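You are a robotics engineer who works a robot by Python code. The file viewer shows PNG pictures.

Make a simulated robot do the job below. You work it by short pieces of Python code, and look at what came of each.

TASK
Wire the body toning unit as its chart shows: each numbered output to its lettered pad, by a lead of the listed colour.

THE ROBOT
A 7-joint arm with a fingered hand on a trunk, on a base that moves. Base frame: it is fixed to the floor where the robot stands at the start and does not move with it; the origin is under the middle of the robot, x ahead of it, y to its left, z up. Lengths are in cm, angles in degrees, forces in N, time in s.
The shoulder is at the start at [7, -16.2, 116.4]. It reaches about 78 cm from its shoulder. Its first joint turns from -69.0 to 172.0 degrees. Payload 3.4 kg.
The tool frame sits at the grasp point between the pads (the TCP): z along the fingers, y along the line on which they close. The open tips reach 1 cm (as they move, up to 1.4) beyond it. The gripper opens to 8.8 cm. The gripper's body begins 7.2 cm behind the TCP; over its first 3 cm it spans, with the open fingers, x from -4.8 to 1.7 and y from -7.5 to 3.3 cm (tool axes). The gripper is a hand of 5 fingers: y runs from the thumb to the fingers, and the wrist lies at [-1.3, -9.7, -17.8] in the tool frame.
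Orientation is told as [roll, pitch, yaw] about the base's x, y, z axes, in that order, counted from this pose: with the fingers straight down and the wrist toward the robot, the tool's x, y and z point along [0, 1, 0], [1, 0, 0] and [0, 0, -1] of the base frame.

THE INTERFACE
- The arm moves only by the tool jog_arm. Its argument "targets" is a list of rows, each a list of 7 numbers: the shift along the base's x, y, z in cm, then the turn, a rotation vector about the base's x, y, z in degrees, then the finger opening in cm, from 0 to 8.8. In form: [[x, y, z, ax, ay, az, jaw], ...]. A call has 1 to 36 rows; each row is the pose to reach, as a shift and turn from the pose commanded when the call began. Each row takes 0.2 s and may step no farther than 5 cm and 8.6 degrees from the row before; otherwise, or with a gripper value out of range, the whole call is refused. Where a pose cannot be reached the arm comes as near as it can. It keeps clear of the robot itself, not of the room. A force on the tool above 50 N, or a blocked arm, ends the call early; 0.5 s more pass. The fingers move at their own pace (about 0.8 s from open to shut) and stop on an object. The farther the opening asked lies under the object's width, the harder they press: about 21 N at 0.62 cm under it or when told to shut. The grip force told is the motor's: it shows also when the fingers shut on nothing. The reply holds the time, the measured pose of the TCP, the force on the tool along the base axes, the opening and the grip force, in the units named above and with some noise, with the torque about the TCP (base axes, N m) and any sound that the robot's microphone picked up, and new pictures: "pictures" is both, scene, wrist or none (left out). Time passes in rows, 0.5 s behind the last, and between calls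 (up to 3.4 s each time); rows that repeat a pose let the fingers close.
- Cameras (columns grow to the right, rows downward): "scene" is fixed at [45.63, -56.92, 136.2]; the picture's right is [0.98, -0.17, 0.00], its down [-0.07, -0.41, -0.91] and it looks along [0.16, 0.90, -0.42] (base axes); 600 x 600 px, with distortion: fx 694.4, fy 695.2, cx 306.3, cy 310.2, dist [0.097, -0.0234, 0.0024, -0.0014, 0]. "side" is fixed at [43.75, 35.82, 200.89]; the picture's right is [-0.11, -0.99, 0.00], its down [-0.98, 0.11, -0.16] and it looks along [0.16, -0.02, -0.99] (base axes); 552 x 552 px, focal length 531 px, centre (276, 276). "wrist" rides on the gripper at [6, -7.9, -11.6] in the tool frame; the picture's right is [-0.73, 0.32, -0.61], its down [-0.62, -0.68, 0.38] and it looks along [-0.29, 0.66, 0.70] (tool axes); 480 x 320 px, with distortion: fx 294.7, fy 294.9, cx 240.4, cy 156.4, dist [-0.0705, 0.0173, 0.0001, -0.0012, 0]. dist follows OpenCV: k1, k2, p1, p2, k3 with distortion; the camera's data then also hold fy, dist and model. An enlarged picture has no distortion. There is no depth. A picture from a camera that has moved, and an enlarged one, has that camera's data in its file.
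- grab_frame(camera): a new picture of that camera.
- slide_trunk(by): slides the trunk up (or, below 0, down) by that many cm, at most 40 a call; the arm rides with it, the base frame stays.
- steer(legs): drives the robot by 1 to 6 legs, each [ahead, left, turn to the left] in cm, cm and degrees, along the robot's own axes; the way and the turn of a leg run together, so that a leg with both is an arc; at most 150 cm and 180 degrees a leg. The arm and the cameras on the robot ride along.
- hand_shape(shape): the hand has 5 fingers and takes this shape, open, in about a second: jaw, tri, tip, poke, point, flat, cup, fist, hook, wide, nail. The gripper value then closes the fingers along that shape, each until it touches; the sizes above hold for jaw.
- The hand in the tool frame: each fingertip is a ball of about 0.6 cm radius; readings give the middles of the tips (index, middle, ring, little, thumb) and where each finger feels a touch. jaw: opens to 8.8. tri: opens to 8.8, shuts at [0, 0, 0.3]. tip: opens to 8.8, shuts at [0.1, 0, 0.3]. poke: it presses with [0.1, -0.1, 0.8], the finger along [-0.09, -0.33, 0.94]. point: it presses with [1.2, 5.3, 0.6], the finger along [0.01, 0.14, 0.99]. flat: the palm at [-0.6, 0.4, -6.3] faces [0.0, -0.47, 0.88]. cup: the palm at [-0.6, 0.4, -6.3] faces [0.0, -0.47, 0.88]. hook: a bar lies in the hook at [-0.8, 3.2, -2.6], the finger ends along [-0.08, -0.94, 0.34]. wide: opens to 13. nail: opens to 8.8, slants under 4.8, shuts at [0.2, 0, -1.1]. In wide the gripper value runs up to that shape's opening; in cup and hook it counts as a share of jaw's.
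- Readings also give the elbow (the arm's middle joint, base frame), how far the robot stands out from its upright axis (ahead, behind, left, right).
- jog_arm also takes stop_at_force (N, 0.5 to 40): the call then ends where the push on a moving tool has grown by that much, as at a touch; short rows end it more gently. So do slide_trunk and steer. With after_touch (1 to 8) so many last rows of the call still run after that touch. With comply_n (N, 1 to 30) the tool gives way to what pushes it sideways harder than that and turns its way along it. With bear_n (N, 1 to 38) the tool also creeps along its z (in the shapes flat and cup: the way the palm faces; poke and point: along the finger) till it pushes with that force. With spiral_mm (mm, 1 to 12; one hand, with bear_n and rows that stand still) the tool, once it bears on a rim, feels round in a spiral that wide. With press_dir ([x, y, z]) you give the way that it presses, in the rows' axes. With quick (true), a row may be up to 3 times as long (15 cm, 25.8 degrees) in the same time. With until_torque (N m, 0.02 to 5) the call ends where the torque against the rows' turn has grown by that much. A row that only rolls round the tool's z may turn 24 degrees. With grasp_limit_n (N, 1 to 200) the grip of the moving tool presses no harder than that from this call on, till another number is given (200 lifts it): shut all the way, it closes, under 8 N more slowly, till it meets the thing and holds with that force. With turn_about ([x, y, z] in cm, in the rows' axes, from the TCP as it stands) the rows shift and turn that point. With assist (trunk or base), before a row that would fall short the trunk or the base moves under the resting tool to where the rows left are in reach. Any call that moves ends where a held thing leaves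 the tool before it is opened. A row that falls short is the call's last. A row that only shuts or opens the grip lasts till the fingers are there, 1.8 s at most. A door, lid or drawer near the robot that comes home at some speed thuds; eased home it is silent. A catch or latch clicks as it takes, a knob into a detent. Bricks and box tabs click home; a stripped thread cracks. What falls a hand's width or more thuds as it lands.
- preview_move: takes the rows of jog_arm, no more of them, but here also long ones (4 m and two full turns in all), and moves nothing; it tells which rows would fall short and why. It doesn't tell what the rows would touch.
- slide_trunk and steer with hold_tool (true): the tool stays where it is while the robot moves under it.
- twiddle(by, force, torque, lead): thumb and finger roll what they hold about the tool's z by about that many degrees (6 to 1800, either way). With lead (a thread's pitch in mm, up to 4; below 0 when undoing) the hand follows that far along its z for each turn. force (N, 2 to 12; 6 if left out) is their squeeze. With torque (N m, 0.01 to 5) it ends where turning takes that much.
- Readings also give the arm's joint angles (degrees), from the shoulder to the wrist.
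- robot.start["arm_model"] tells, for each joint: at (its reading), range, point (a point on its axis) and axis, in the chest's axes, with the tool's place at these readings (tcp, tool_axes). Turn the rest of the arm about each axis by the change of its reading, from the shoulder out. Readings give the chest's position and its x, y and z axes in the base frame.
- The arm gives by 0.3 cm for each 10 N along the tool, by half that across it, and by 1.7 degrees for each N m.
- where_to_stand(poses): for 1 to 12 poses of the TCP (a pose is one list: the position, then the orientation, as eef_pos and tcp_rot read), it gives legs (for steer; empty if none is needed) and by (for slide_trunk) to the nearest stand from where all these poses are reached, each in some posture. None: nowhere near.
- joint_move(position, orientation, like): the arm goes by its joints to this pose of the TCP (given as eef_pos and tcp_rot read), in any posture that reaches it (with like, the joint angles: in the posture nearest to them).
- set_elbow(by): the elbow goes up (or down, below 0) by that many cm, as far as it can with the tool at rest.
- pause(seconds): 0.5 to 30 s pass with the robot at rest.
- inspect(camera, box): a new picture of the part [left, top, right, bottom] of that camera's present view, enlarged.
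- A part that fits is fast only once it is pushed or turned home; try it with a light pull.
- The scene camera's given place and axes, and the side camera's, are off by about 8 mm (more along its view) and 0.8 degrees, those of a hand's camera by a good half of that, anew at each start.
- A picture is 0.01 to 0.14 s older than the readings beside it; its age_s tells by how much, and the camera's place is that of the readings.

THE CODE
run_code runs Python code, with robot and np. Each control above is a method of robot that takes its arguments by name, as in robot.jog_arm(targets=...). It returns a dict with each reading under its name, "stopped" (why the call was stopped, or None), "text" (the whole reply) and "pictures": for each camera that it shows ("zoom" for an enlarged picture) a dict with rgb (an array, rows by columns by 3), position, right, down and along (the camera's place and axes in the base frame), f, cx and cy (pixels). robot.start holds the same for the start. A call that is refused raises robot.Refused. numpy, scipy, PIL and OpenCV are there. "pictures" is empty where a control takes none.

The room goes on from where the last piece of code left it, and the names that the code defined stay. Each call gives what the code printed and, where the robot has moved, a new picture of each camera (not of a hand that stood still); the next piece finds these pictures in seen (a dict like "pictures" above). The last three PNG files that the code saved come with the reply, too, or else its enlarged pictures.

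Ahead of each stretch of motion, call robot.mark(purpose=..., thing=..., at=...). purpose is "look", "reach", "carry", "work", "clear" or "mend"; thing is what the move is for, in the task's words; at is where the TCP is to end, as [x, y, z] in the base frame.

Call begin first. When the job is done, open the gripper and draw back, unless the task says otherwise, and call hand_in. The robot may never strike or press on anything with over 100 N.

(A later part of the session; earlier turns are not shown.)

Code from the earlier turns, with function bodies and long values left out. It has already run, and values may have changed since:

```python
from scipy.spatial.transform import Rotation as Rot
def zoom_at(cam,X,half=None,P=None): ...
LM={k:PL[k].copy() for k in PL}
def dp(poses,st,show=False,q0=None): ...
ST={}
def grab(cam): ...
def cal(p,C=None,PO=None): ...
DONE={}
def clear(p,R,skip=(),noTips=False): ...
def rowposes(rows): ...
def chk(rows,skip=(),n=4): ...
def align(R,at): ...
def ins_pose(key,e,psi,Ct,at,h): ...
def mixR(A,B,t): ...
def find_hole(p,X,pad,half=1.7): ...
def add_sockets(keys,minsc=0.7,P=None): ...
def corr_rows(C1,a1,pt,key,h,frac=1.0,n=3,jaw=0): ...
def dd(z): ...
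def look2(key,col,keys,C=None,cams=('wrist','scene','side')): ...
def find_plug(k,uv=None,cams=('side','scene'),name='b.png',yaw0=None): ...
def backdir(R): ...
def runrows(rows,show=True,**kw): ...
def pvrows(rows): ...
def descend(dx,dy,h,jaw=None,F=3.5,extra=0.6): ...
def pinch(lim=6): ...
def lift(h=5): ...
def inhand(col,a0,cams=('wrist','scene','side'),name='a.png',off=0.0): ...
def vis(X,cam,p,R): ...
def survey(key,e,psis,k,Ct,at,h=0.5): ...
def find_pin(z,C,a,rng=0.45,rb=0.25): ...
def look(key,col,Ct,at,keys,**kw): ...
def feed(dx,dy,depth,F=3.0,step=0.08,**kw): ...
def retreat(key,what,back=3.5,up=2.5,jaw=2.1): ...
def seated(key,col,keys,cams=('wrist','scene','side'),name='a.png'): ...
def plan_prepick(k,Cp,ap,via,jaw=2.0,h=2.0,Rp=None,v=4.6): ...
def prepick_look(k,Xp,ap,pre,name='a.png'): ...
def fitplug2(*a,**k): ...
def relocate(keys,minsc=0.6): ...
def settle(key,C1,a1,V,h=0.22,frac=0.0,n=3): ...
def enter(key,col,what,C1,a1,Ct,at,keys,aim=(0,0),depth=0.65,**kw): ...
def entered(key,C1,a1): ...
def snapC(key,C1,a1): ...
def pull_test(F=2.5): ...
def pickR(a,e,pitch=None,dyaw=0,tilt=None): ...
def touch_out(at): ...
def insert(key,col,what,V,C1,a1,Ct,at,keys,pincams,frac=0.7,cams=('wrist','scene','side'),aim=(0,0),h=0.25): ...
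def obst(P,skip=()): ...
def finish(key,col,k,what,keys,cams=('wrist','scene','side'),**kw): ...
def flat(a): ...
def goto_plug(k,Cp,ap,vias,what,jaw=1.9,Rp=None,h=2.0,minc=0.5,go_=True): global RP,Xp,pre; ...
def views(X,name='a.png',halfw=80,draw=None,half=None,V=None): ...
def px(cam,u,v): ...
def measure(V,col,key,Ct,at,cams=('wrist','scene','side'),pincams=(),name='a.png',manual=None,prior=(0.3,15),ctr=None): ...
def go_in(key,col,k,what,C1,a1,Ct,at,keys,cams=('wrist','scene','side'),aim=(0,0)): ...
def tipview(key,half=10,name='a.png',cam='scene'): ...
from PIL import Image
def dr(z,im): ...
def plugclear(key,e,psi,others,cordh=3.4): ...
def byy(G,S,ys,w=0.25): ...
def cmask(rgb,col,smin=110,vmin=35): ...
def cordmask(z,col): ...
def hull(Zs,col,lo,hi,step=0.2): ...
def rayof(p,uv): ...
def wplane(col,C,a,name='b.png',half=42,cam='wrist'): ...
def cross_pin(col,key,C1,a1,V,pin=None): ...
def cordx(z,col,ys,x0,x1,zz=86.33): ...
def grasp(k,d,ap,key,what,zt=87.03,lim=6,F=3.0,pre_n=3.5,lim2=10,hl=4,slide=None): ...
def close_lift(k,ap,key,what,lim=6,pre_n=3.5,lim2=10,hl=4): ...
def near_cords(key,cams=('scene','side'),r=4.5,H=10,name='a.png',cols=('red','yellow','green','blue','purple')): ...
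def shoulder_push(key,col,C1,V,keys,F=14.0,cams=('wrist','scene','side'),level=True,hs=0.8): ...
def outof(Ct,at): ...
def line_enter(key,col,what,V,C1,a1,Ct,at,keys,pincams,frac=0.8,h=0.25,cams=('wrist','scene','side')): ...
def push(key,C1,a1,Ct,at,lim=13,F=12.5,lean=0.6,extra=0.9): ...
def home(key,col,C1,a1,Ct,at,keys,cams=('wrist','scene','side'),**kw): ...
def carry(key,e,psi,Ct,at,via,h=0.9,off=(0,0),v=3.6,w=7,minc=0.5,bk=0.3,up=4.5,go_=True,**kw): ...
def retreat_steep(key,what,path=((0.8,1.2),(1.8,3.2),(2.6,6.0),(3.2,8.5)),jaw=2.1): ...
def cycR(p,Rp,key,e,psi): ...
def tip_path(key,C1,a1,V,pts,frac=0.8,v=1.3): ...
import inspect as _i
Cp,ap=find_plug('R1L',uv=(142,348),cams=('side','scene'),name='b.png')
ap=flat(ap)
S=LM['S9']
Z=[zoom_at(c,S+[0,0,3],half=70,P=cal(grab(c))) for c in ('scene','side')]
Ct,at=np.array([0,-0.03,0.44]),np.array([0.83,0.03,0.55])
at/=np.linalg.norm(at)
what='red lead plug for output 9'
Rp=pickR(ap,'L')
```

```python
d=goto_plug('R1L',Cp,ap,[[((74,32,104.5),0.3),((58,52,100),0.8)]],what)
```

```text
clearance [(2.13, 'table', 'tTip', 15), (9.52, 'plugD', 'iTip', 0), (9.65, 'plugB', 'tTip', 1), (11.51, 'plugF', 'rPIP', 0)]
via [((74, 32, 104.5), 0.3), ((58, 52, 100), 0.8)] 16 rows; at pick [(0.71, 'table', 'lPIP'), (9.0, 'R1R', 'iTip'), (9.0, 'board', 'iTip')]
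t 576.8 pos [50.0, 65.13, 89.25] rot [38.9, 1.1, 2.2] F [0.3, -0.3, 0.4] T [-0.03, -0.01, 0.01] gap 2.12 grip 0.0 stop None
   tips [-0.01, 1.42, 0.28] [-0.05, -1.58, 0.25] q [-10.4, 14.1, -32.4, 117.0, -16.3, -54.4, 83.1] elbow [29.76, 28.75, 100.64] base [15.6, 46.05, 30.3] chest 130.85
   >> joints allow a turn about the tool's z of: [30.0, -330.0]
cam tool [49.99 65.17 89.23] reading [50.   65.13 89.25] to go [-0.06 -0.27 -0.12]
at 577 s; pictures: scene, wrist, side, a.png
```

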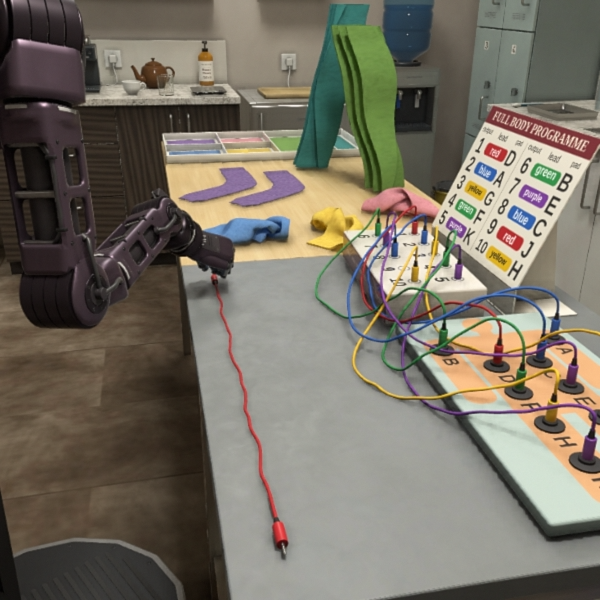

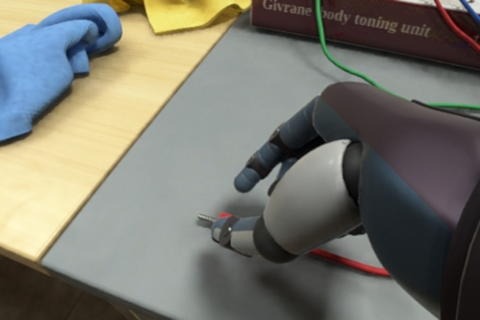

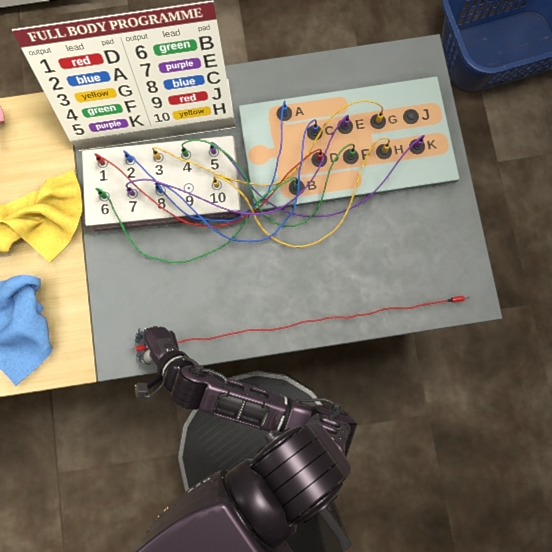

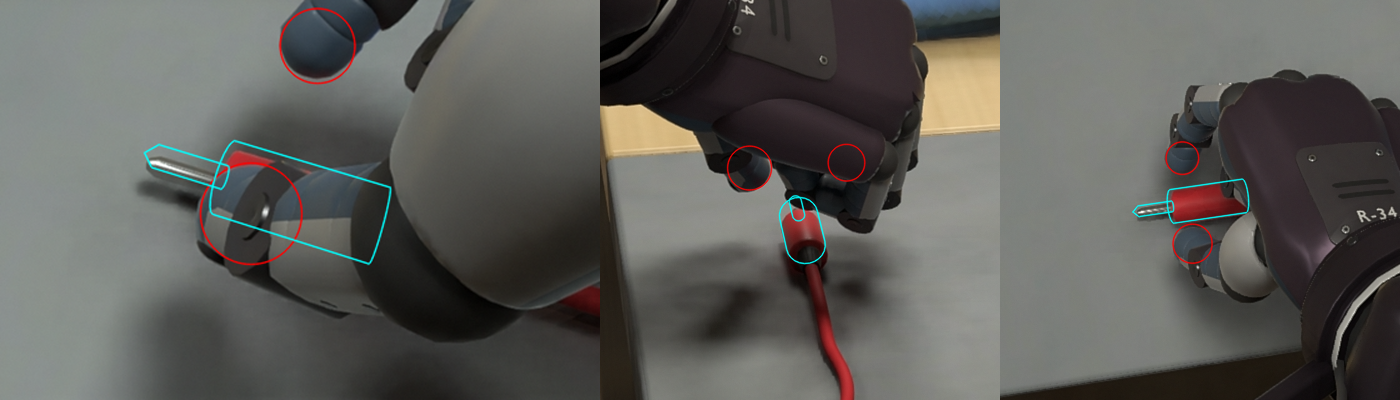

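```python
o=grasp('R1L',d,ap,'9',what,zt=86.85,pre_n=5,lim2=8)
if o: Ct,at=o; print(Ct,at,outof(Ct,at)); survey('9','L',[66,72,78,85],'R1L',Ct,at)
```

```text
t 579.4 pos [49.94, 64.67, 87.01] rot [39.0, 0.9, 2.2] F [0.5, -0.7, 0.2] T [0.01, 0.0, 0.0] gap 1.65 grip 5.6 stop stopped in row 10: the force on the tool changed by as much as was asked; the commanded pose now lies on the row's line, as far along as the tool got
   tips [0.04, 1.09, 0.18] [-0.04, -1.15, 0.13] q [-11.2, 14.4, -32.3, 112.4, -17.7, -49.3, 85.1] elbow [29.79, 28.75, 100.56] base [15.6, 46.05, 30.3] chest 130.89
   >> touch: [[0.07, 0.75, 0.23], -, -, -, [0.08, -0.47, 0.21]]
   >> joints allow a turn about the tool's z of: [40.0, -330.0]
   >> stopped in row 10: the force on the tool changed by as much as was asked; the commanded pose now lies on the row's line, as far along as the tool got
t 580.5 pos [49.9, 64.69, 86.97] rot [39.1, 0.7, 2.2] F [1.7, 0.1, 5.8] T [0.01, -0.07, 0.03] gap 1.29 grip 6.4 stop None
   tips [0.11, 1.11, 0.38] [0.16, -0.94, 0.15] q [-11.3, 14.2, -32.3, 112.1, -18.1, -48.7, 85.2] elbow [29.58, 28.81, 100.59] base [15.6, 46.05, 30.3] chest 130.9
   >> mean force: [0.77, -0.17, 6.21]
   >> touch: [[-0.1, 0.96, 0.65], -, -, -, [-0.01, -0.69, 0.38]]
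   >> joints allow a turn about the tool's z of: [40.0, -330.0]
span 2.06 touch out 0.69
t 582.2 pos [49.93, 64.81, 90.63] rot [39.0, 1.0, 2.3] F [-0.7, -0.1, -0.3] T [-0.03, -0.03, 0.01] gap 1.0 grip 3.7 stop None
   tips [-0.06, 1.0, 0.33] [-0.02, -0.98, 0.18] q [-10.5, 14.7, -32.1, 120.1, -15.2, -57.0, 82.1] elbow [30.53, 28.49, 100.5] base [15.6, 46.05, 30.3] chest 130.89
   >> touch: [[-0.02, 0.71, 0.3], -, -, -, [0.02, -0.48, 0.26]]
   >> joints allow a turn about the tool's z of: [30.0, -330.0]
touch out -0.01
fit red [49.93 65.06 90.46] [-0.082  0.996  0.03 ] pts [71, 0, 97] cost/pt 0.84
in hand [0.06 0.03 0.42] [ 0.794 -0.044  0.606] phi 52.7 along 0.18 out 0.07 span 1.99
[0.05967307 0.02913845 0.42120343] [ 0.79425234 -0.04417065  0.60598034] 0.07160754238103952
66 margin 8 scene tip/base 1.52 0.33 side tip/top -0.12 0.07 [(1.3, 'unit', 'tIP'), (1.51, 'plug8', 'iPIP')]
72 margin 10 scene tip/base 1.51 0.31 side tip/top -0.01 -0.1 [(1.3, 'unit', 'tIP'), (1.79, 'plug8', 'mPIP')]
78 margin 12 scene tip/base 1.51 0.31 side tip/top -0.01 -0.27 [(1.3, 'unit', 'tIP'), (1.95, 'plug8', 'mPIP')]
85 margin 14 scene tip/base 1.52 0.32 side tip/top -0.29 -0.47 [(1.3, 'unit', 'tIP'), (2.19, 'plug8', 'mPIP')]
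at 582 s; pictures: scene, wrist, side, a.png
```

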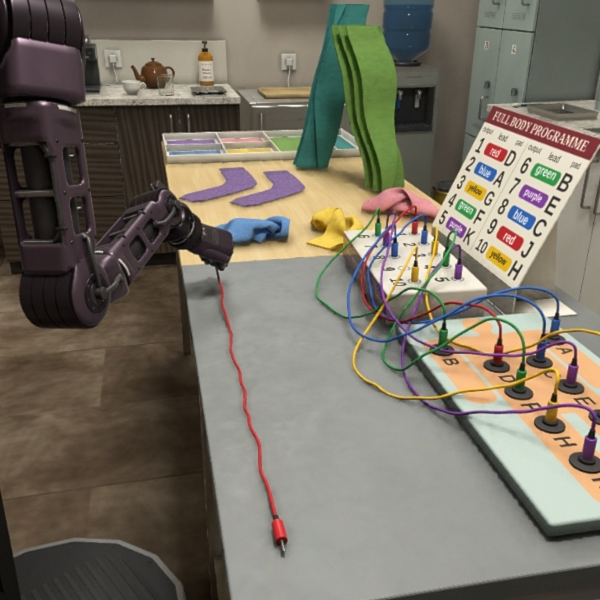

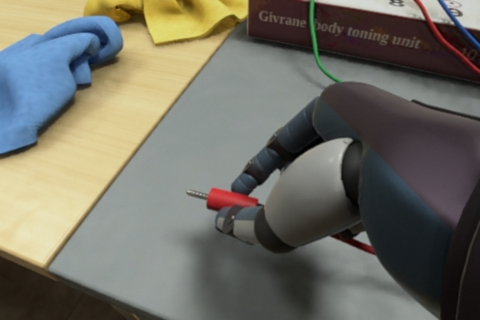

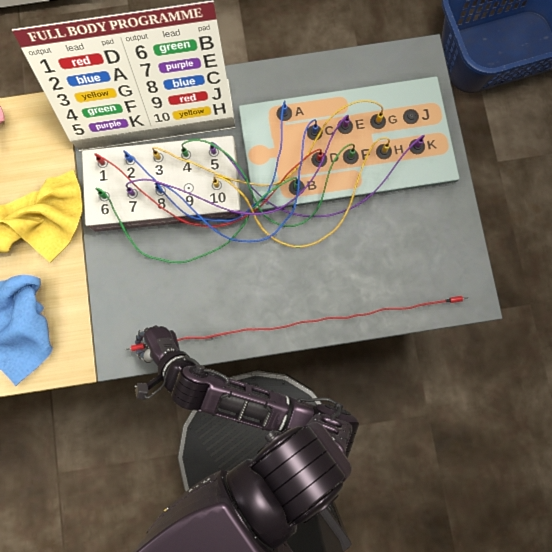

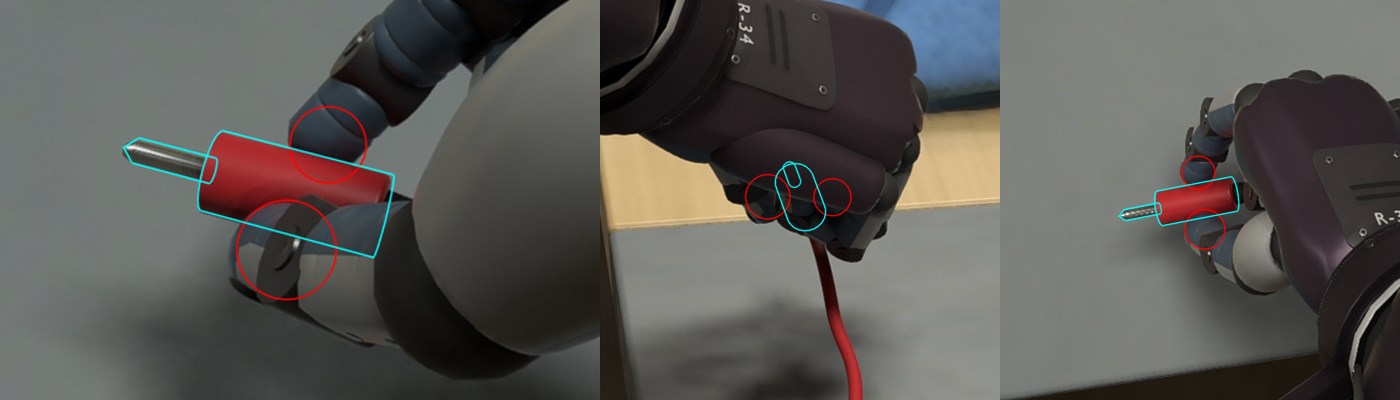

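```python
key='9';col='red';keys=['9'];Ct0,at0=Ct.copy(),at.copy()
ph,Rh=ins_pose('9','L',76,Ct,at,1.0);print(ph,backdir(Rh))
if carry('9','L',76,Ct,at,[((62,58,101),0.45),((77,52.5,105),0.9)],h=1.0,bk=-0.3,up=7.5):
    V,C1,a1,Ct,at=look(key,col,Ct,at,keys,pincams=('scene','wrist'))
```

```text
[81.93262252 51.45447571 96.22326646] [-0.97802693  0.20847859  0.        ]
clearance [(2.69, 'plug8', 'iPIP', 21), (2.98, 'unit', 'tTip', 21), (3.25, 'plug10', 'tIP', 21), (4.9, 'table', 'tTip', 0)]
22 rows ok
t 587.8 pos [81.83, 51.37, 96.41] rot [-52.7, -2.6, 76.1] F [0.4, -0.4, 0.4] T [-0.01, -0.02, -0.01] gap 0.95 grip 3.5 stop None
   tips [0.07, 1.16, 0.43] [-0.02, -0.98, 0.18] q [30.7, 48.4, -48.2, 90.5, 2.5, -34.7, -1.6] elbow [51.92, 23.6, 113.08] base [15.6, 46.05, 30.3] chest 130.85
   >> touch: [[0.08, 0.78, 0.3], -, -, -, [0.08, -0.49, 0.15]]
   >> joints allow a turn about the tool's z of: [220.0, -170.0]
9 0.34 [-0.09  0.1 ]; 
no landmarks
fit pts [72, 67, 38] cost 8.0 wrist shift [-0.    0.03  0.  ] tip sd [0.039 0.044 0.019]
fit pts [72, 66, 34] cost 8.6 wrist shift [-0.01  0.03  0.  ] tip sd [0.017 0.027 0.015]
in hand [0.07 0.12 0.57] [ 0.871 -0.025  0.49 ] phi 60.6 along/out 0.17 0.21 
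   tilt 8.0 TIP-hole [-0.24  0.18  1.14] centre-hole [0.1  0.03 3.8 ] {'scene': 5.12, 'wrist': 4.17}
at 589 s; pictures: scene, wrist, side, a.png
```

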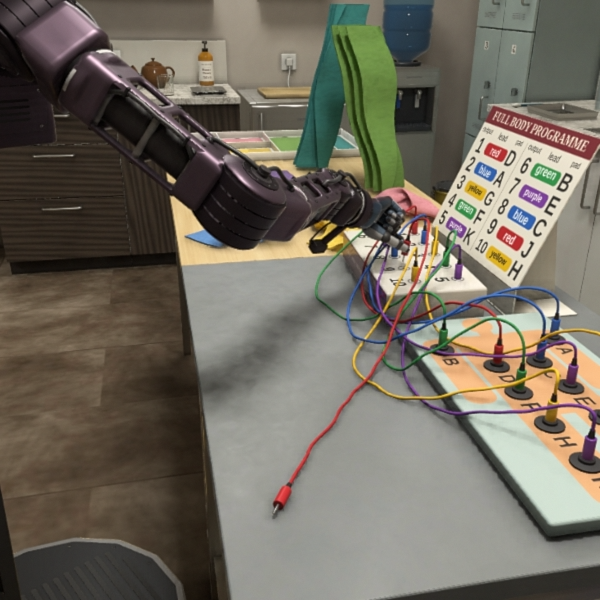

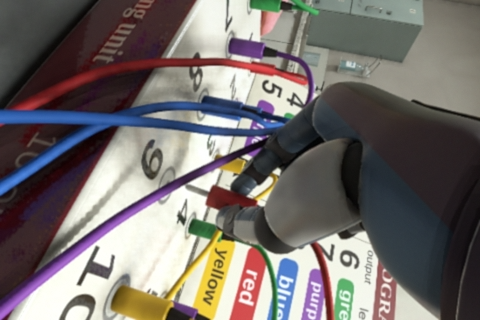

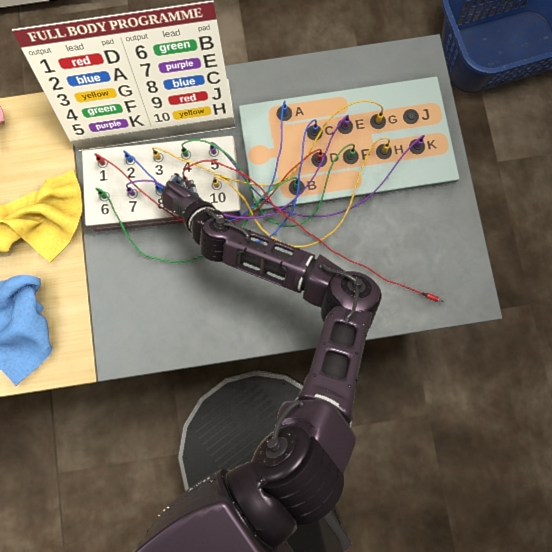

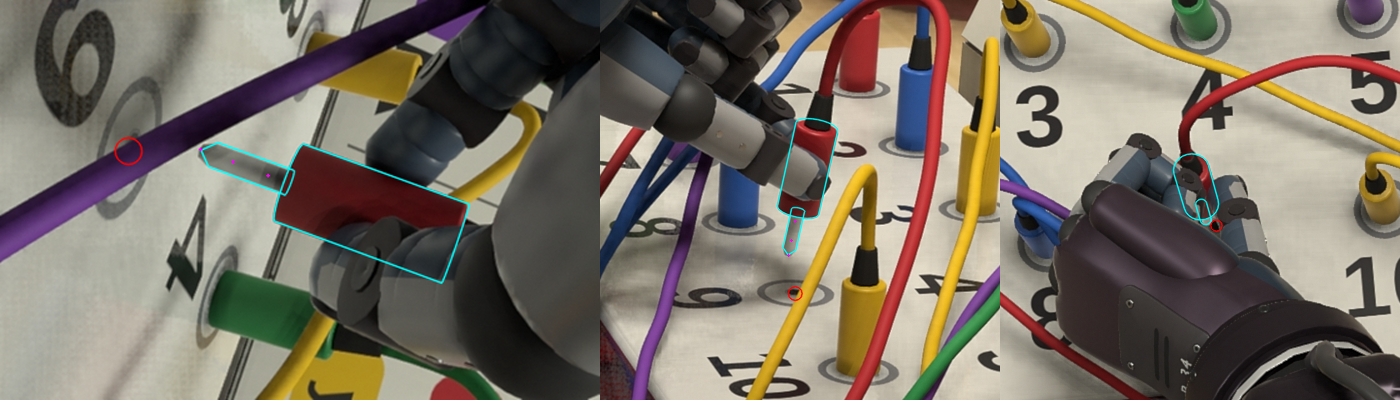

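```python
ok,(V,C1,a1,Ct,at)=line_enter(key,col,what,V,C1,a1,Ct,at,keys,('scene','wrist'),frac=0.8)
```

```text
t 589.7 pos [81.81, 51.49, 95.37] rot [-59.0, -1.9, 76.4] F [-0.6, 0.3, 1.1] T [0.04, 0.03, 0.04] gap 0.95 grip 3.6 stop None
   tips [0.07, 1.16, 0.43] [-0.02, -0.98, 0.18] q [27.1, 45.6, -46.4, 89.3, -10.5, -34.1, 2.1] elbow [50.88, 23.99, 111.12] base [15.6, 46.05, 30.3] chest 130.8
   >> touch: [[0.14, 0.77, 0.33], -, -, -, [-0.02, -0.48, 0.16]]
   >> joints allow a turn about the tool's z of: [200.0, -170.0]
9 0.17 [-0.02  0.04]; 
no landmarks
fit pts [72, 69, 57] cost 8.9 wrist shift [ 0.    0.04 -0.01] tip sd [0.035 0.046 0.019]
fit pts [72, 68, 54] cost 12.9 wrist shift [-0.01  0.04 -0.02] tip sd [0.016 0.027 0.016]
in hand [0.09 0.09 0.54] [ 0.876 -0.034  0.482] phi 61.2 along/out 0.17 0.17 
   tilt 2.2 TIP-hole [-0.08  0.04  0.14] centre-hole [0.02 0.02 2.83] {'scene': 3.33, 'wrist': 4.27}
t 592.9 pos [81.86, 51.51, 94.77] rot [-58.9, -1.9, 76.3] F [0.4, -0.1, 0.7] T [0.03, 0.0, 0.02] gap 0.79 grip 8.6 stop stopped in row 13: the force on the tool changed by as much as was asked; the commanded pose now lies on the row's line, as far along as the tool got
   tips [0.07, 1.16, 0.43] [0.01, -0.9, 0.16] q [26.8, 44.7, -46.1, 87.7, -11.5, -33.0, 2.4] elbow [50.57, 24.62, 111.08] base [15.6, 46.05, 30.3] chest 130.93
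   >> touch: [[0.09, 0.81, 0.23], -, -, -, [-0.02, -0.48, 0.14]]
   >> joints allow a turn about the tool's z of: [190.0, -170.0]
   >> stopped in row 13: the force on the tool changed by as much as was asked; the commanded pose now lies on the row's line, as far along as the tool got
9 0.18 [-0.05  0.04]; 
no landmarks
fit pts [71, 56, 57] cost 8.9 wrist shift [0.01 0.05 0.03] tip sd [0.041 0.052 0.024]
in hand [0.   0.13 0.55] [ 0.87  -0.053  0.489] phi 60.7 along/out 0.09 0.24 
   tilt 2.0 TIP-hole [ 0.07  0.05 -0.45] centre-hole [0.16 0.08 2.24] {}
ENTERED True out 0.24 -0.21
at 593 s; pictures: scene, wrist, side, a.png, b.png
```

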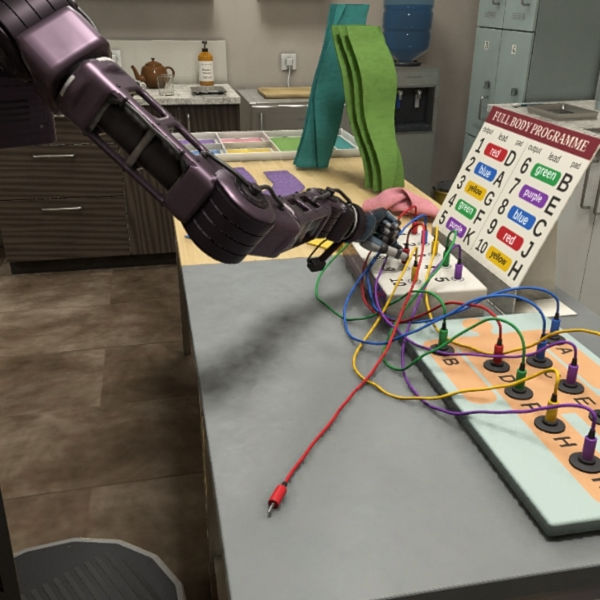

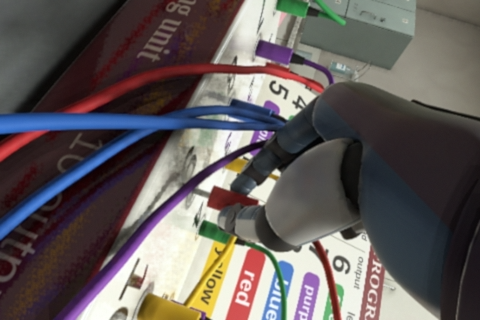

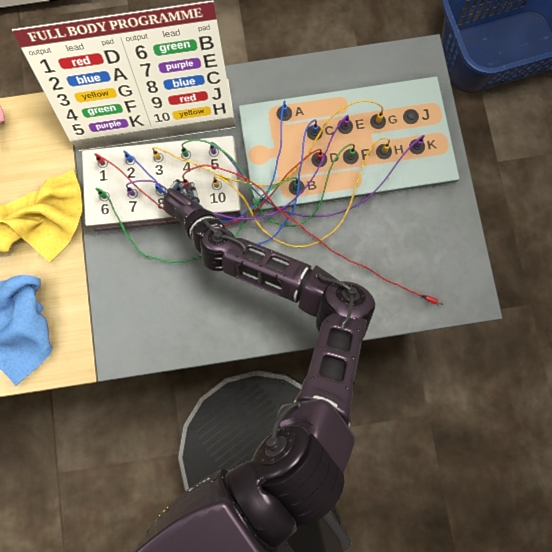

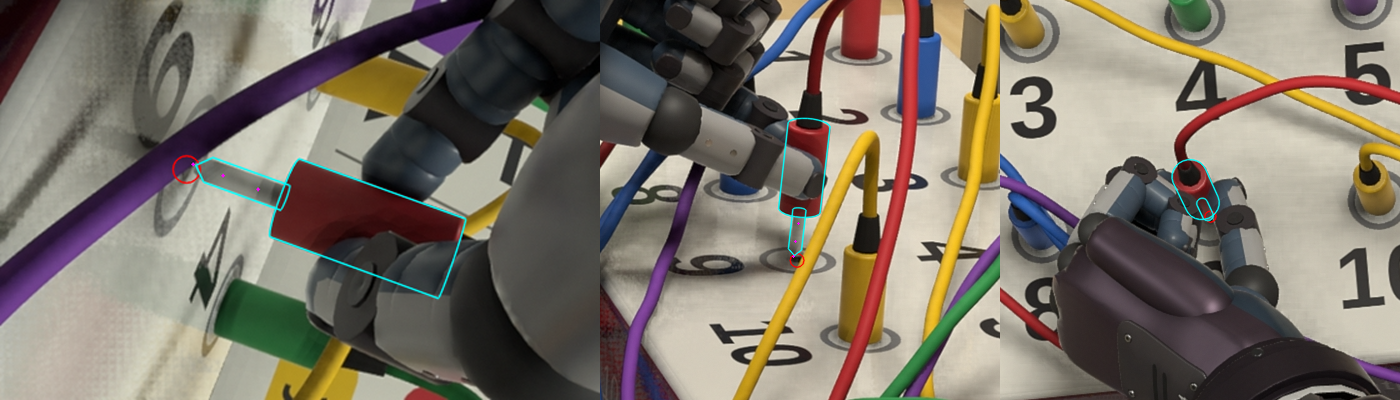

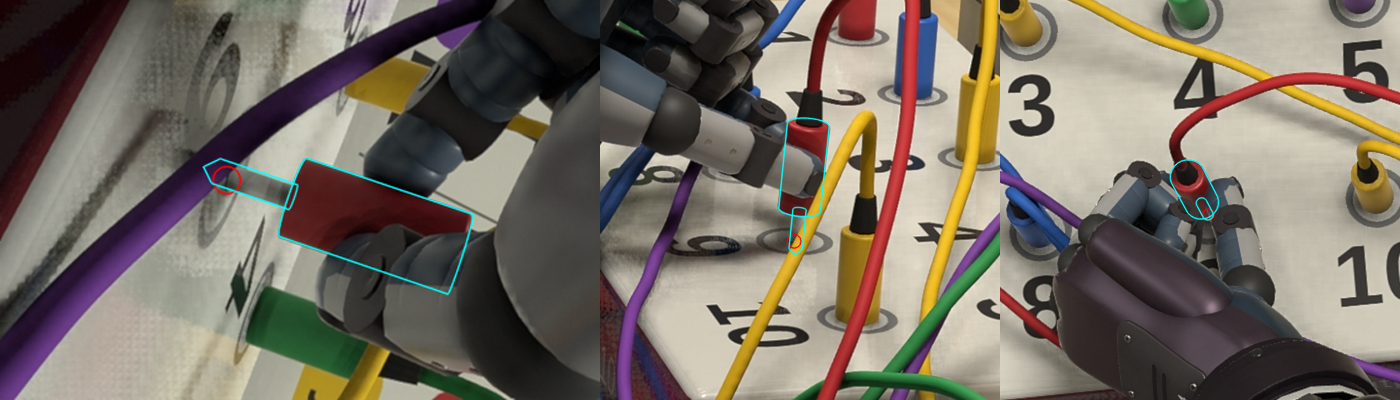

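```python
print(clear(ST['p']-[0,0,1.0],ST['R'],skip=(key,),noTips=True)[:3])
sn,(V,C1,a1,Ct,at)=home(key,col,C1,a1,Ct,at,keys,lim=15,F=15,extra=1.15)
```

```text
[(1.12, 'unit', 'tIP'), (1.84, 'plug8', 'mPIP'), (3.23, 'plug10', 'tIP')]
lean [ 0.  -0.1] depth 2.06
t 595.7 pos [81.71, 51.41, 93.48] rot [-59.4, -2.5, 76.5] F [-2.8, -0.1, 14.8] T [0.14, -0.03, -0.03] gap 0.55 grip 14.7 stop None
   tips [-0.03, 1.11, 0.57] [-0.65, -0.73, 0.08] q [24.9, 42.8, -44.4, 84.8, -15.4, -30.2, 4.0] elbow [49.5, 25.04, 109.79] base [15.6, 46.05, 30.3] chest 130.76
   >> touch: [[0.0, 0.94, 0.44], -, -, -, [-0.62, -0.32, 0.14]]
   >> joints allow a turn about the tool's z of: [30.0, -170.0]
SNAP False
9 0.11 [ 0.08 -0.06]; 
no landmarks
fit pts [65, 55, 67] cost 16.4 wrist shift [ 0.02 -0.03 -0.03] tip sd [0.047 0.056 0.026]
in hand [-0.62  0.28  0.26] [ 0.853 -0.087  0.514] phi 58.9 along/out -0.28 0.09 
   tilt 2.6 TIP-hole [ 0.04 -0.02 -0.99] centre-hole [0.04 0.1  1.7 ] {}
at 596 s; pictures: scene, wrist, side, b.png
```

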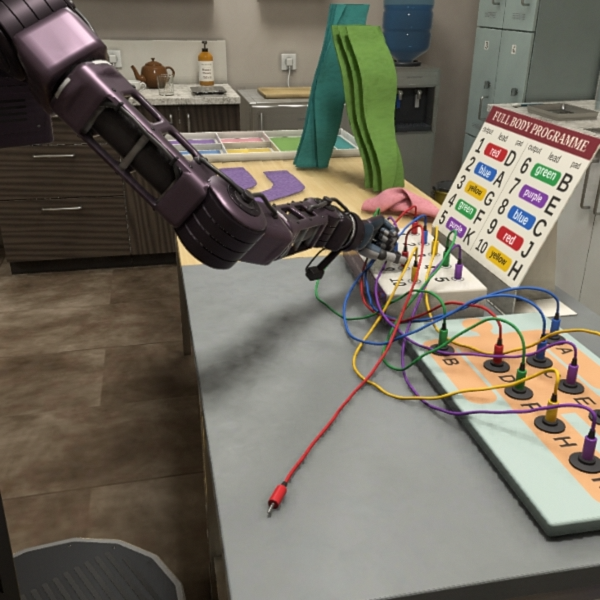

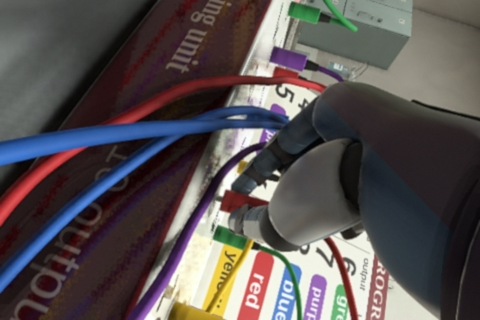

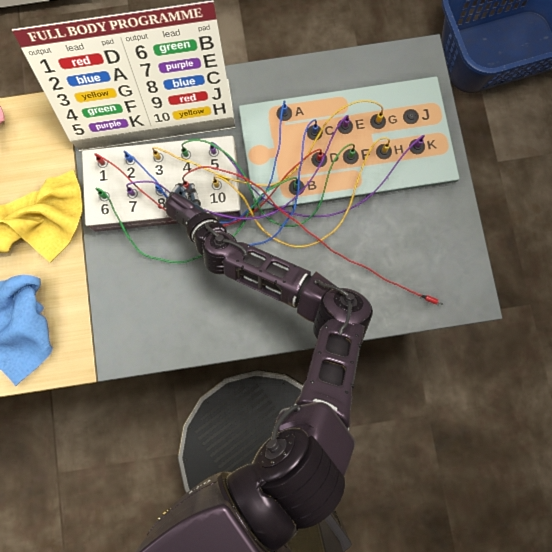

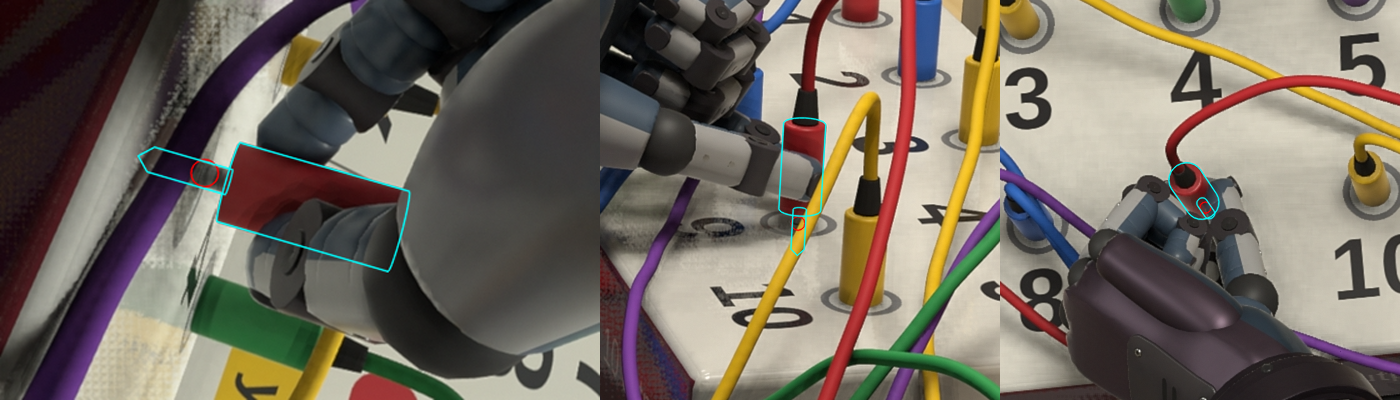

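```python
V,C1,a1,Ct,at=shoulder_push(key,col,C1,V,keys,F=17)
```

```text
regrip [0.34 0.2  3.84] [0. 0. 0.]
t 598.2 pos [82.03, 51.72, 96.48] rot [-59.0, -1.9, 76.3] F [0.1, 0.5, 0.7] T [0.01, -0.01, -0.02] gap 0.0 grip 4.8 stop None
   tips [0.14, 0.52, 0.42] [0.02, -0.86, 0.32] q [28.3, 46.3, -46.6, 90.5, -8.2, -35.3, 0.6] elbow [50.69, 23.76, 111.79] base [15.6, 46.05, 30.3] chest 130.88
   >> mean force: [-0.32, 0.04, 0.71]
   >> touch: [[0.2, 0.19, 0.35], -, -, -, [0.12, -0.41, 0.41]]
   >> joints allow a turn about the tool's z of: [200.0, -160.0]
9 0.3 [-0.02 -0.01]; 
no landmarks
fit pts [88, 89, 2] cost 10.3 wrist shift [ 0.1  -0.06 -0.02] tip sd [0.057 0.103 0.039]
in hand [ 2.11 -0.12  1.68] [ 0.864 -0.039  0.501] phi 59.9 along/out 2.41 0.11 
   tilt 1.0 TIP-hole [ 0.05  0.16 -1.08] centre-hole [0.1  0.17 1.61] {}
span 1.39
t 601.2 pos [82.04, 51.64, 95.39] rot [-59.4, -2.3, 76.4] F [-0.4, 0.0, 13.8] T [0.05, -0.06, -0.01] gap 0.0 grip 6.9 stop None
   tips [0.14, 0.52, 0.42] [-0.53, -0.68, 0.26] q [27.0, 44.6, -45.4, 87.5, -11.3, -32.6, 1.8] elbow [50.48, 24.54, 110.74] base [15.6, 46.05, 30.3] chest 130.88
   >> touch: [[0.11, 0.37, 0.52], -, -, -, [-0.45, -0.33, 0.2]]
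   >> joints allow a turn about the tool's z of: [190.0, -170.0]
   >> heard: snap
9 0.15 [ 0.02 -0.03]; 
no landmarks
fit pts [85, 75, 3] cost 8.8 wrist shift [ 0.03  0.06 -0.04] tip sd [0.049 0.057 0.026]
in hand [ 1.47 -0.13  1.16] [ 0.878 -0.053  0.476] phi 61.5 along/out 1.85 -0.07 
   tilt 2.1 TIP-hole [-0.01 -0.01 -1.35] centre-hole [0.09 0.   1.34] {}
at 601 s; pictures: scene, wrist, side, a.png, b.png
```

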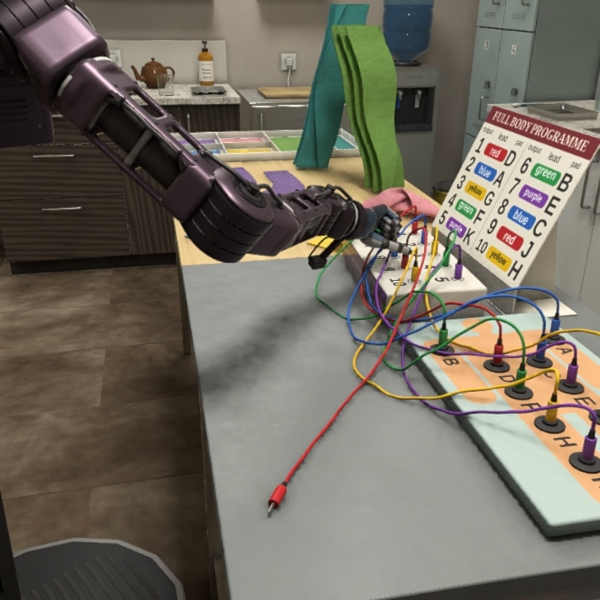

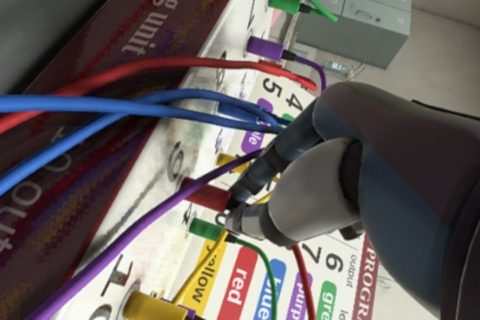

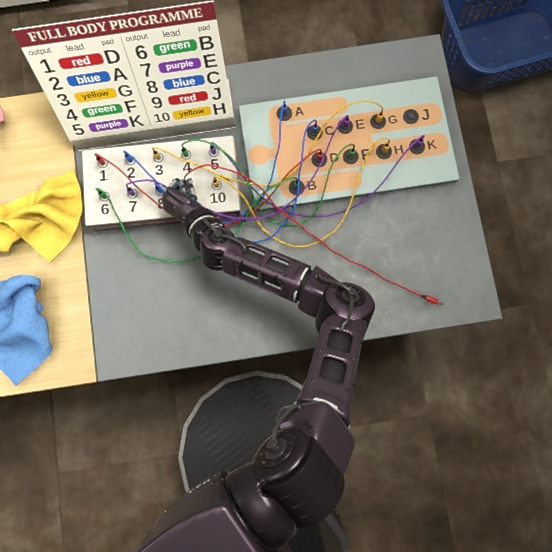

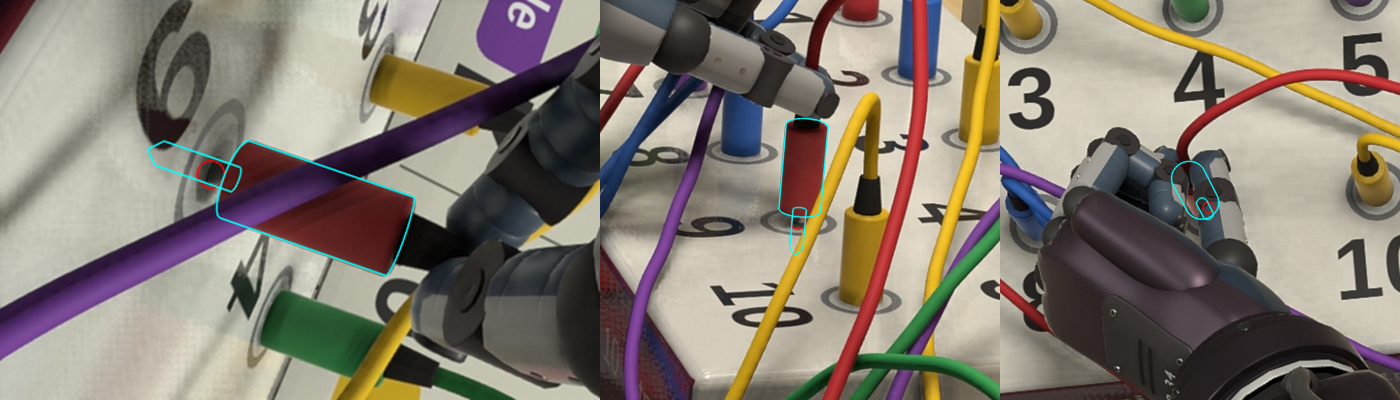

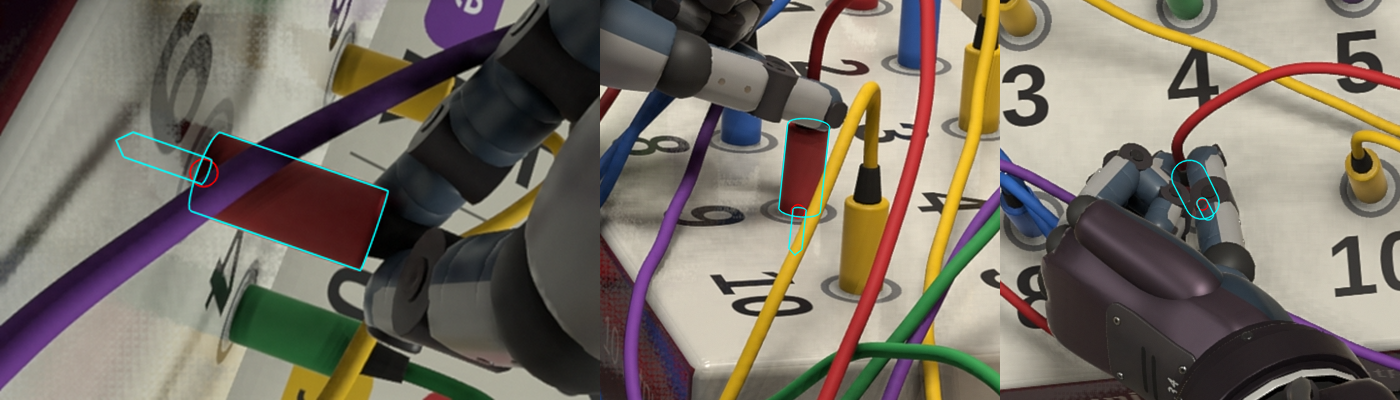

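```python
pull_test();r=retreat_steep(key,what,path=((1.0,1.0),(2.2,3.0),(3.4,5.5),(4.6,8.0)));print(r['eef_pos'],r['ft_force'],r['stopped'])
C,a=seated(key,col,[],name='c.png')
```

```text
pull: F [-0.3, -0.1, 0.5] pos [82.26, 51.45, 95.97]  []
clearance [(2.29, 'plug8', 'iPIP', 0), (2.77, 'unit', 'tTip', 0), (3.06, 'plug10', 'tIP', 0), (5.91, 'plug4', 'iTip', 0)]
[77.68, 52.44, 104.02] [0.2, 0.2, 0.0] None

no landmarks
fit pts [78, 77, 84] cost 13.3 wrist shift [0.07 0.   0.01] tip sd [0.021 0.021 0.021]
SEATED? 9 centre-hole [-0.01  0.    1.27] tilt 2.8
at 607 s; pictures: scene, wrist, side, c.png
```

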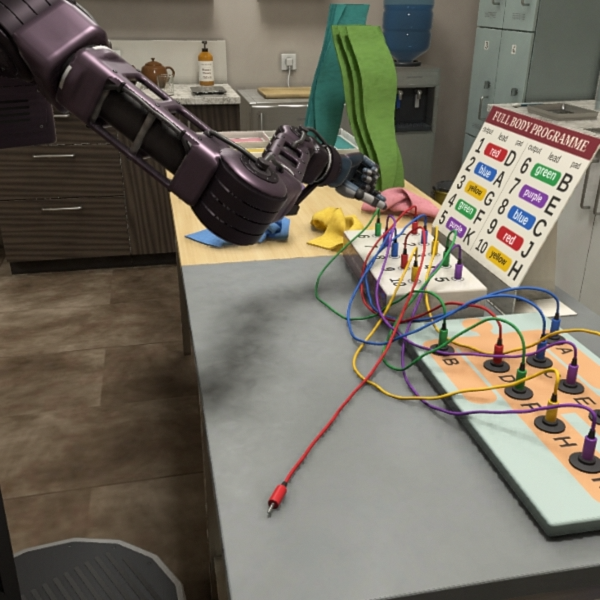

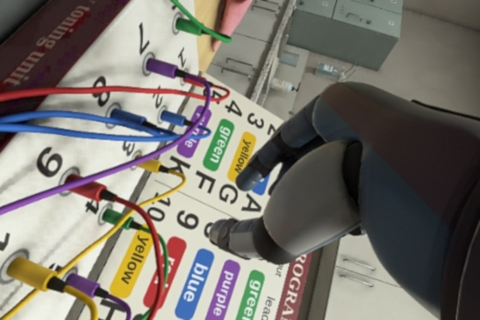

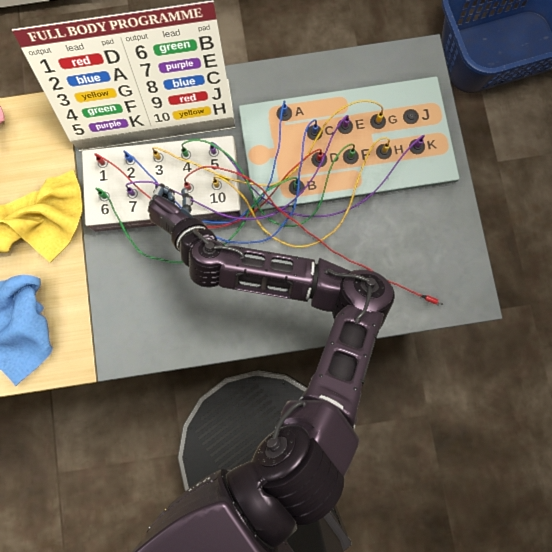

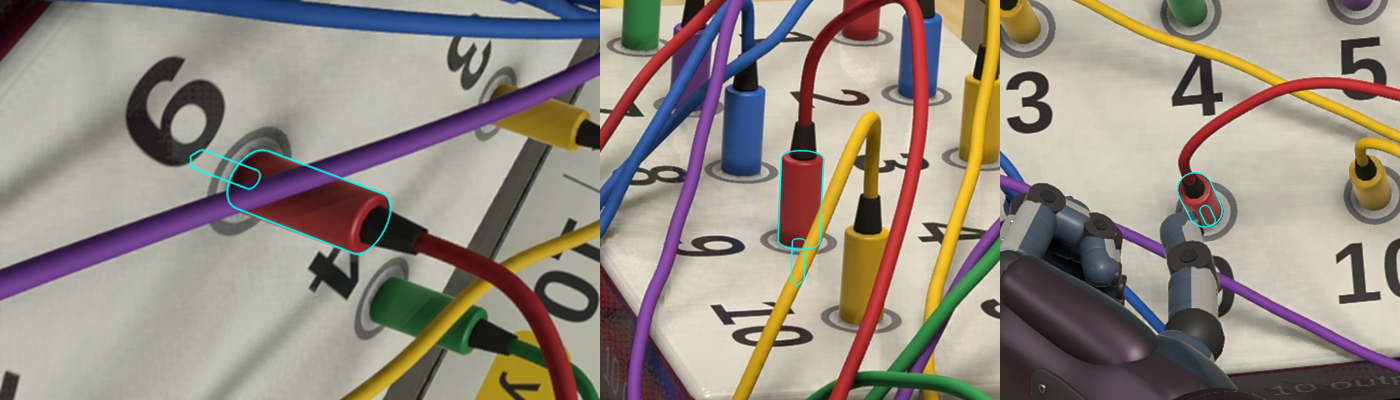

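```python
DONE['9']='R1L'
Cp,ap=find_plug('R1R',uv=(431,299),cams=('side','scene'),name='b.png',yaw0=-120);ap=flat(ap);LM['R1R']=np.r_[Cp[:2],86.9]
print(ST['q'],ST['base'])
print(ST['r']['text'])
```

```text
fit red [53.29  2.18 86.66] [-0.481 -0.876 -0.018] pts [101, 99] cost/pt 0.73
R1R [53.29  2.18 86.66] yaw -118.8 was [52.78 -3.56 86.92]
[ 29.8  52.2 -45.7 111.1  -0.4 -52.1  -3. ] [15.6  46.05 30.3 ]
time: 606.6
eef_pos: [77.68, 52.44, 104.02]
tcp_rot: [-59.0, -1.9, 76.4]
ft_force: [0.2, 0.2, 0.0]
torque: [0.01, 0.05, -0.02]
finger_gap: 2.31
grip_force: 0.0
shape: tip
fingertips: [[0.04, 1.65, 0.33], [-0.64, -0.32, -4.02], [-2.12, -0.57, -4.73], [-3.04, -0.59, -5.28], [0.07, -1.86, 0.28]]
joint angles: [29.8, 52.2, -45.7, 111.1, -0.4, -52.1, -3.0]
elbow: [51.86, 21.8, 113.86]
joints allow a turn about the tool's z of: [140.0, -150.0]
trunk travel left (down, up): [-79.5, 14.5]
robot x, y, heading: [15.6, 46.05, 30.3]
stands out: [59.0, 26.1, 26.1, 47.2]
chest position: [15.69, 45.99, 130.92]
chest axes: [[0.8625, 0.506, -0.0005], [-0.506, 0.8625, 0.0019], [0.0014, -0.0014, 1.0]]
at 607 s; pictures: b.png
```

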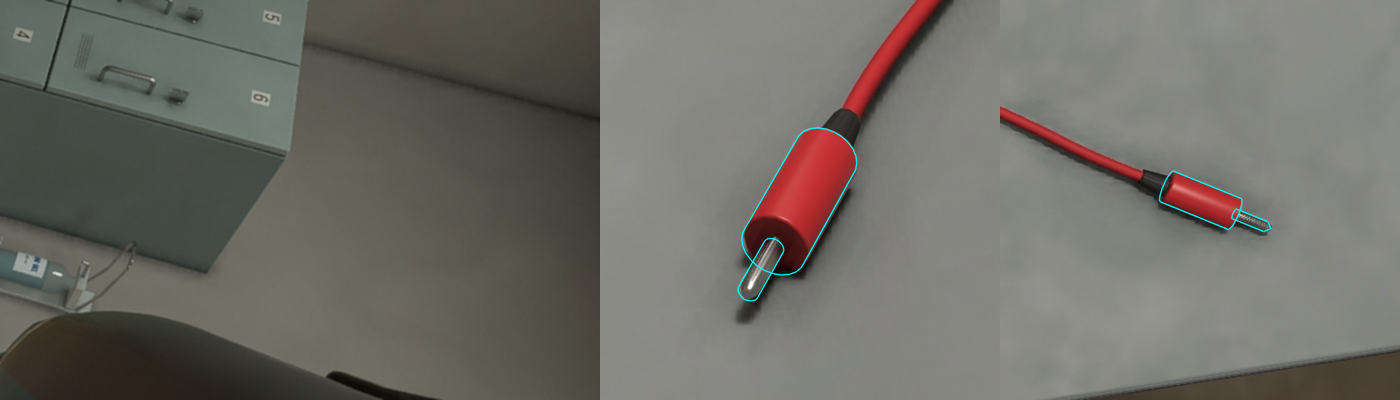

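```python
Rp=pickR(ap,'R');res=[]
for x in (15.6,18.5):
  for y in (40,35,30,25):
    for h in (30.3,20,10):
      for cz in (130.9,):
        res.append((round(min(dp(cycR(LM['R1R'],Rp,'J','R',ps),(x,y,h,cz)) for ps in (-58,-68))),x,y,h,cz))
for r_ in res:print(r_)
Ct,at=np.array([0.06,-0.05,0.3]),np.array([-0.655,-0.03,0.755]);at/=np.linalg.norm(at)
survey('J','R',[-40,-48,-55,-62,-70,-80,-90,-100,-110],'R1R',Ct,at)
S=LM['SJ'];z=zoom_at('side',S+[-3,3,2],half=50,P=cal(grab('side')));Image.fromarray(z['rgb']).save('a.png')
```

```text
(-99, 15.6, 40, 30.3, 130.9)
(-50, 15.6, 40, 20, 130.9)
(-50, 15.6, 40, 10, 130.9)
(-50, 15.6, 35, 30.3, 130.9)
(-50, 15.6, 35, 20, 130.9)
(-50, 15.6, 35, 10, 130.9)
(-50, 15.6, 30, 30.3, 130.9)
(-50, 15.6, 30, 20, 130.9)
(-50, 15.6, 30, 10, 130.9)
(-50, 15.6, 25, 30.3, 130.9)
(-50, 15.6, 25, 20, 130.9)
(-50, 15.6, 25, 10, 130.9)
(-99, 18.5, 40, 30.3, 130.9)
(-99, 18.5, 40, 20, 130.9)
(-50, 18.5, 40, 10, 130.9)
(-50, 18.5, 35, 30.3, 130.9)
(-50, 18.5, 35, 20, 130.9)
(-50, 18.5, 35, 10, 130.9)
(-50, 18.5, 30, 30.3, 130.9)
(-50, 18.5, 30, 20, 130.9)
(-50, 18.5, 30, 10, 130.9)
(-50, 18.5, 25, 30.3, 130.9)
(-50, 18.5, 25, 20, 130.9)
(-50, 18.5, 25, 10, 130.9)
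-40 margin -99 scene tip/base -0.48 -0.73 side tip/top -0.3 0.88 [(1.52, 'plugK', 'then'), (2.09, 'board', 'lPIP')]
-48 margin -99 scene tip/base -0.51 -0.74 side tip/top -0.51 0.64 [(1.39, 'plugK', 'then'), (2.09, 'board', 'lPIP')]
-55 margin -99 scene tip/base -0.69 -0.57 side tip/top -1.33 0.35 [(1.43, 'plugK', 'then'), (2.09, 'board', 'lPIP')]
-62 margin -99 scene tip/base -0.04 -0.53 side tip/top -0.95 0.49 [(1.62, 'plugK', 'then'), (2.09, 'board', 'lPIP')]
-70 margin -99 scene tip/base -0.14 -0.56 side tip/top -0.67 0.88 [(1.15, 'plugK', 'pa1'), (2.09, 'board', 'lPIP')]
-80 margin -99 scene tip/base 0.15 0.02 side tip/top -0.62 0.88 [(0.62, 'plugK', 'pa1'), (1.87, 'padK', 'lDIP')]
-90 margin -99 scene tip/base 0.81 -0.25 side tip/top -0.89 0.86 [(0.23, 'plugK', 'lMid'), (1.69, 'padK', 'lPIP')]
-100 margin -99 scene tip/base 0.97 0.09 side tip/top -1.1 0.72 [(-0.79, 'plugK', 'lMid'), (1.37, 'padK', 'lPIP')]
-110 margin -99 scene tip/base 1.31 0.28 side tip/top -1.12 0.65 [(-0.16, 'plugK', 'lMid'), (1.45, 'padK', 'lPIP')]
at 607 s; pictures: a.png
```

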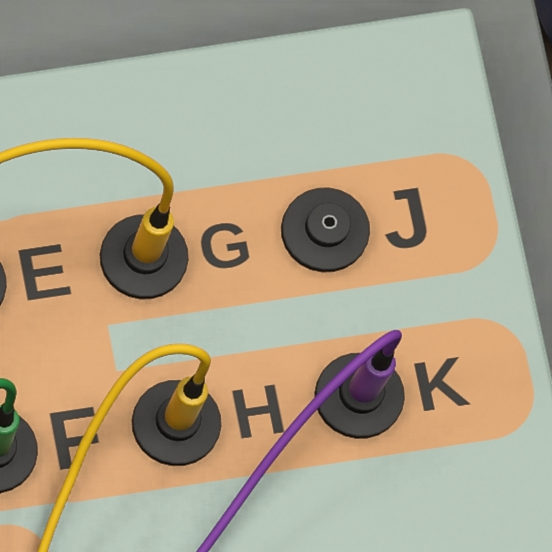

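```python
src=_i.getsource(dp).replace('def dp(','def dp2(').replace('&(Q[:,2]<30)','').replace('st[3]>101','st[3]>98');exec(src)
res=[]
for x,y,h in ((15.6,46.05,30.3),(19,45,20),(15.6,38,30.3),(15.6,32,30.3),(15.6,26,30.3),(18.5,38,30.3),(18.5,32,30.3),(15.6,38,20),(15.6,32,20),(18.5,38,20),(18.5,32,20),(18.5,40,15),(18.5,34,10)):
    print((x,y,h),[[round(dp2(cycR(LM['R1R'],Rp,'J','R',ps),(x,y,h,cz))) for ps in (-55,-68)] for cz in (130.9,126)])
Image.new('RGB',(8,8)).save('a.png')
```

```text
(15.6, 46.05, 30.3) [[-99, -99], [-99, -99]]
(19, 45, 20) [[-99, -99], [-99, -99]]
(15.6, 38, 30.3) [[-99, -99], [-99, -99]]
(15.6, 32, 30.3) [[-99, -99], [-99, -99]]
(15.6, 26, 30.3) [[-99, -99], [-8, -8]]
(18.5, 38, 30.3) [[-99, -99], [-99, 11]]
(18.5, 32, 30.3) [[-99, 6], [6, 6]]
(15.6, 38, 20) [[-99, -99], [-99, -99]]
(15.6, 32, 20) [[-99, -99], [-99, -99]]
(18.5, 38, 20) [[-99, -99], [-99, -99]]
(18.5, 32, 20) [[-99, -99], [-5, -5]]
(18.5, 40, 15) [[-99, -99], [-99, -99]]
(18.5, 34, 10) [[-99, -99], [-99, -99]]
at 607 s; pictures: a.png
```

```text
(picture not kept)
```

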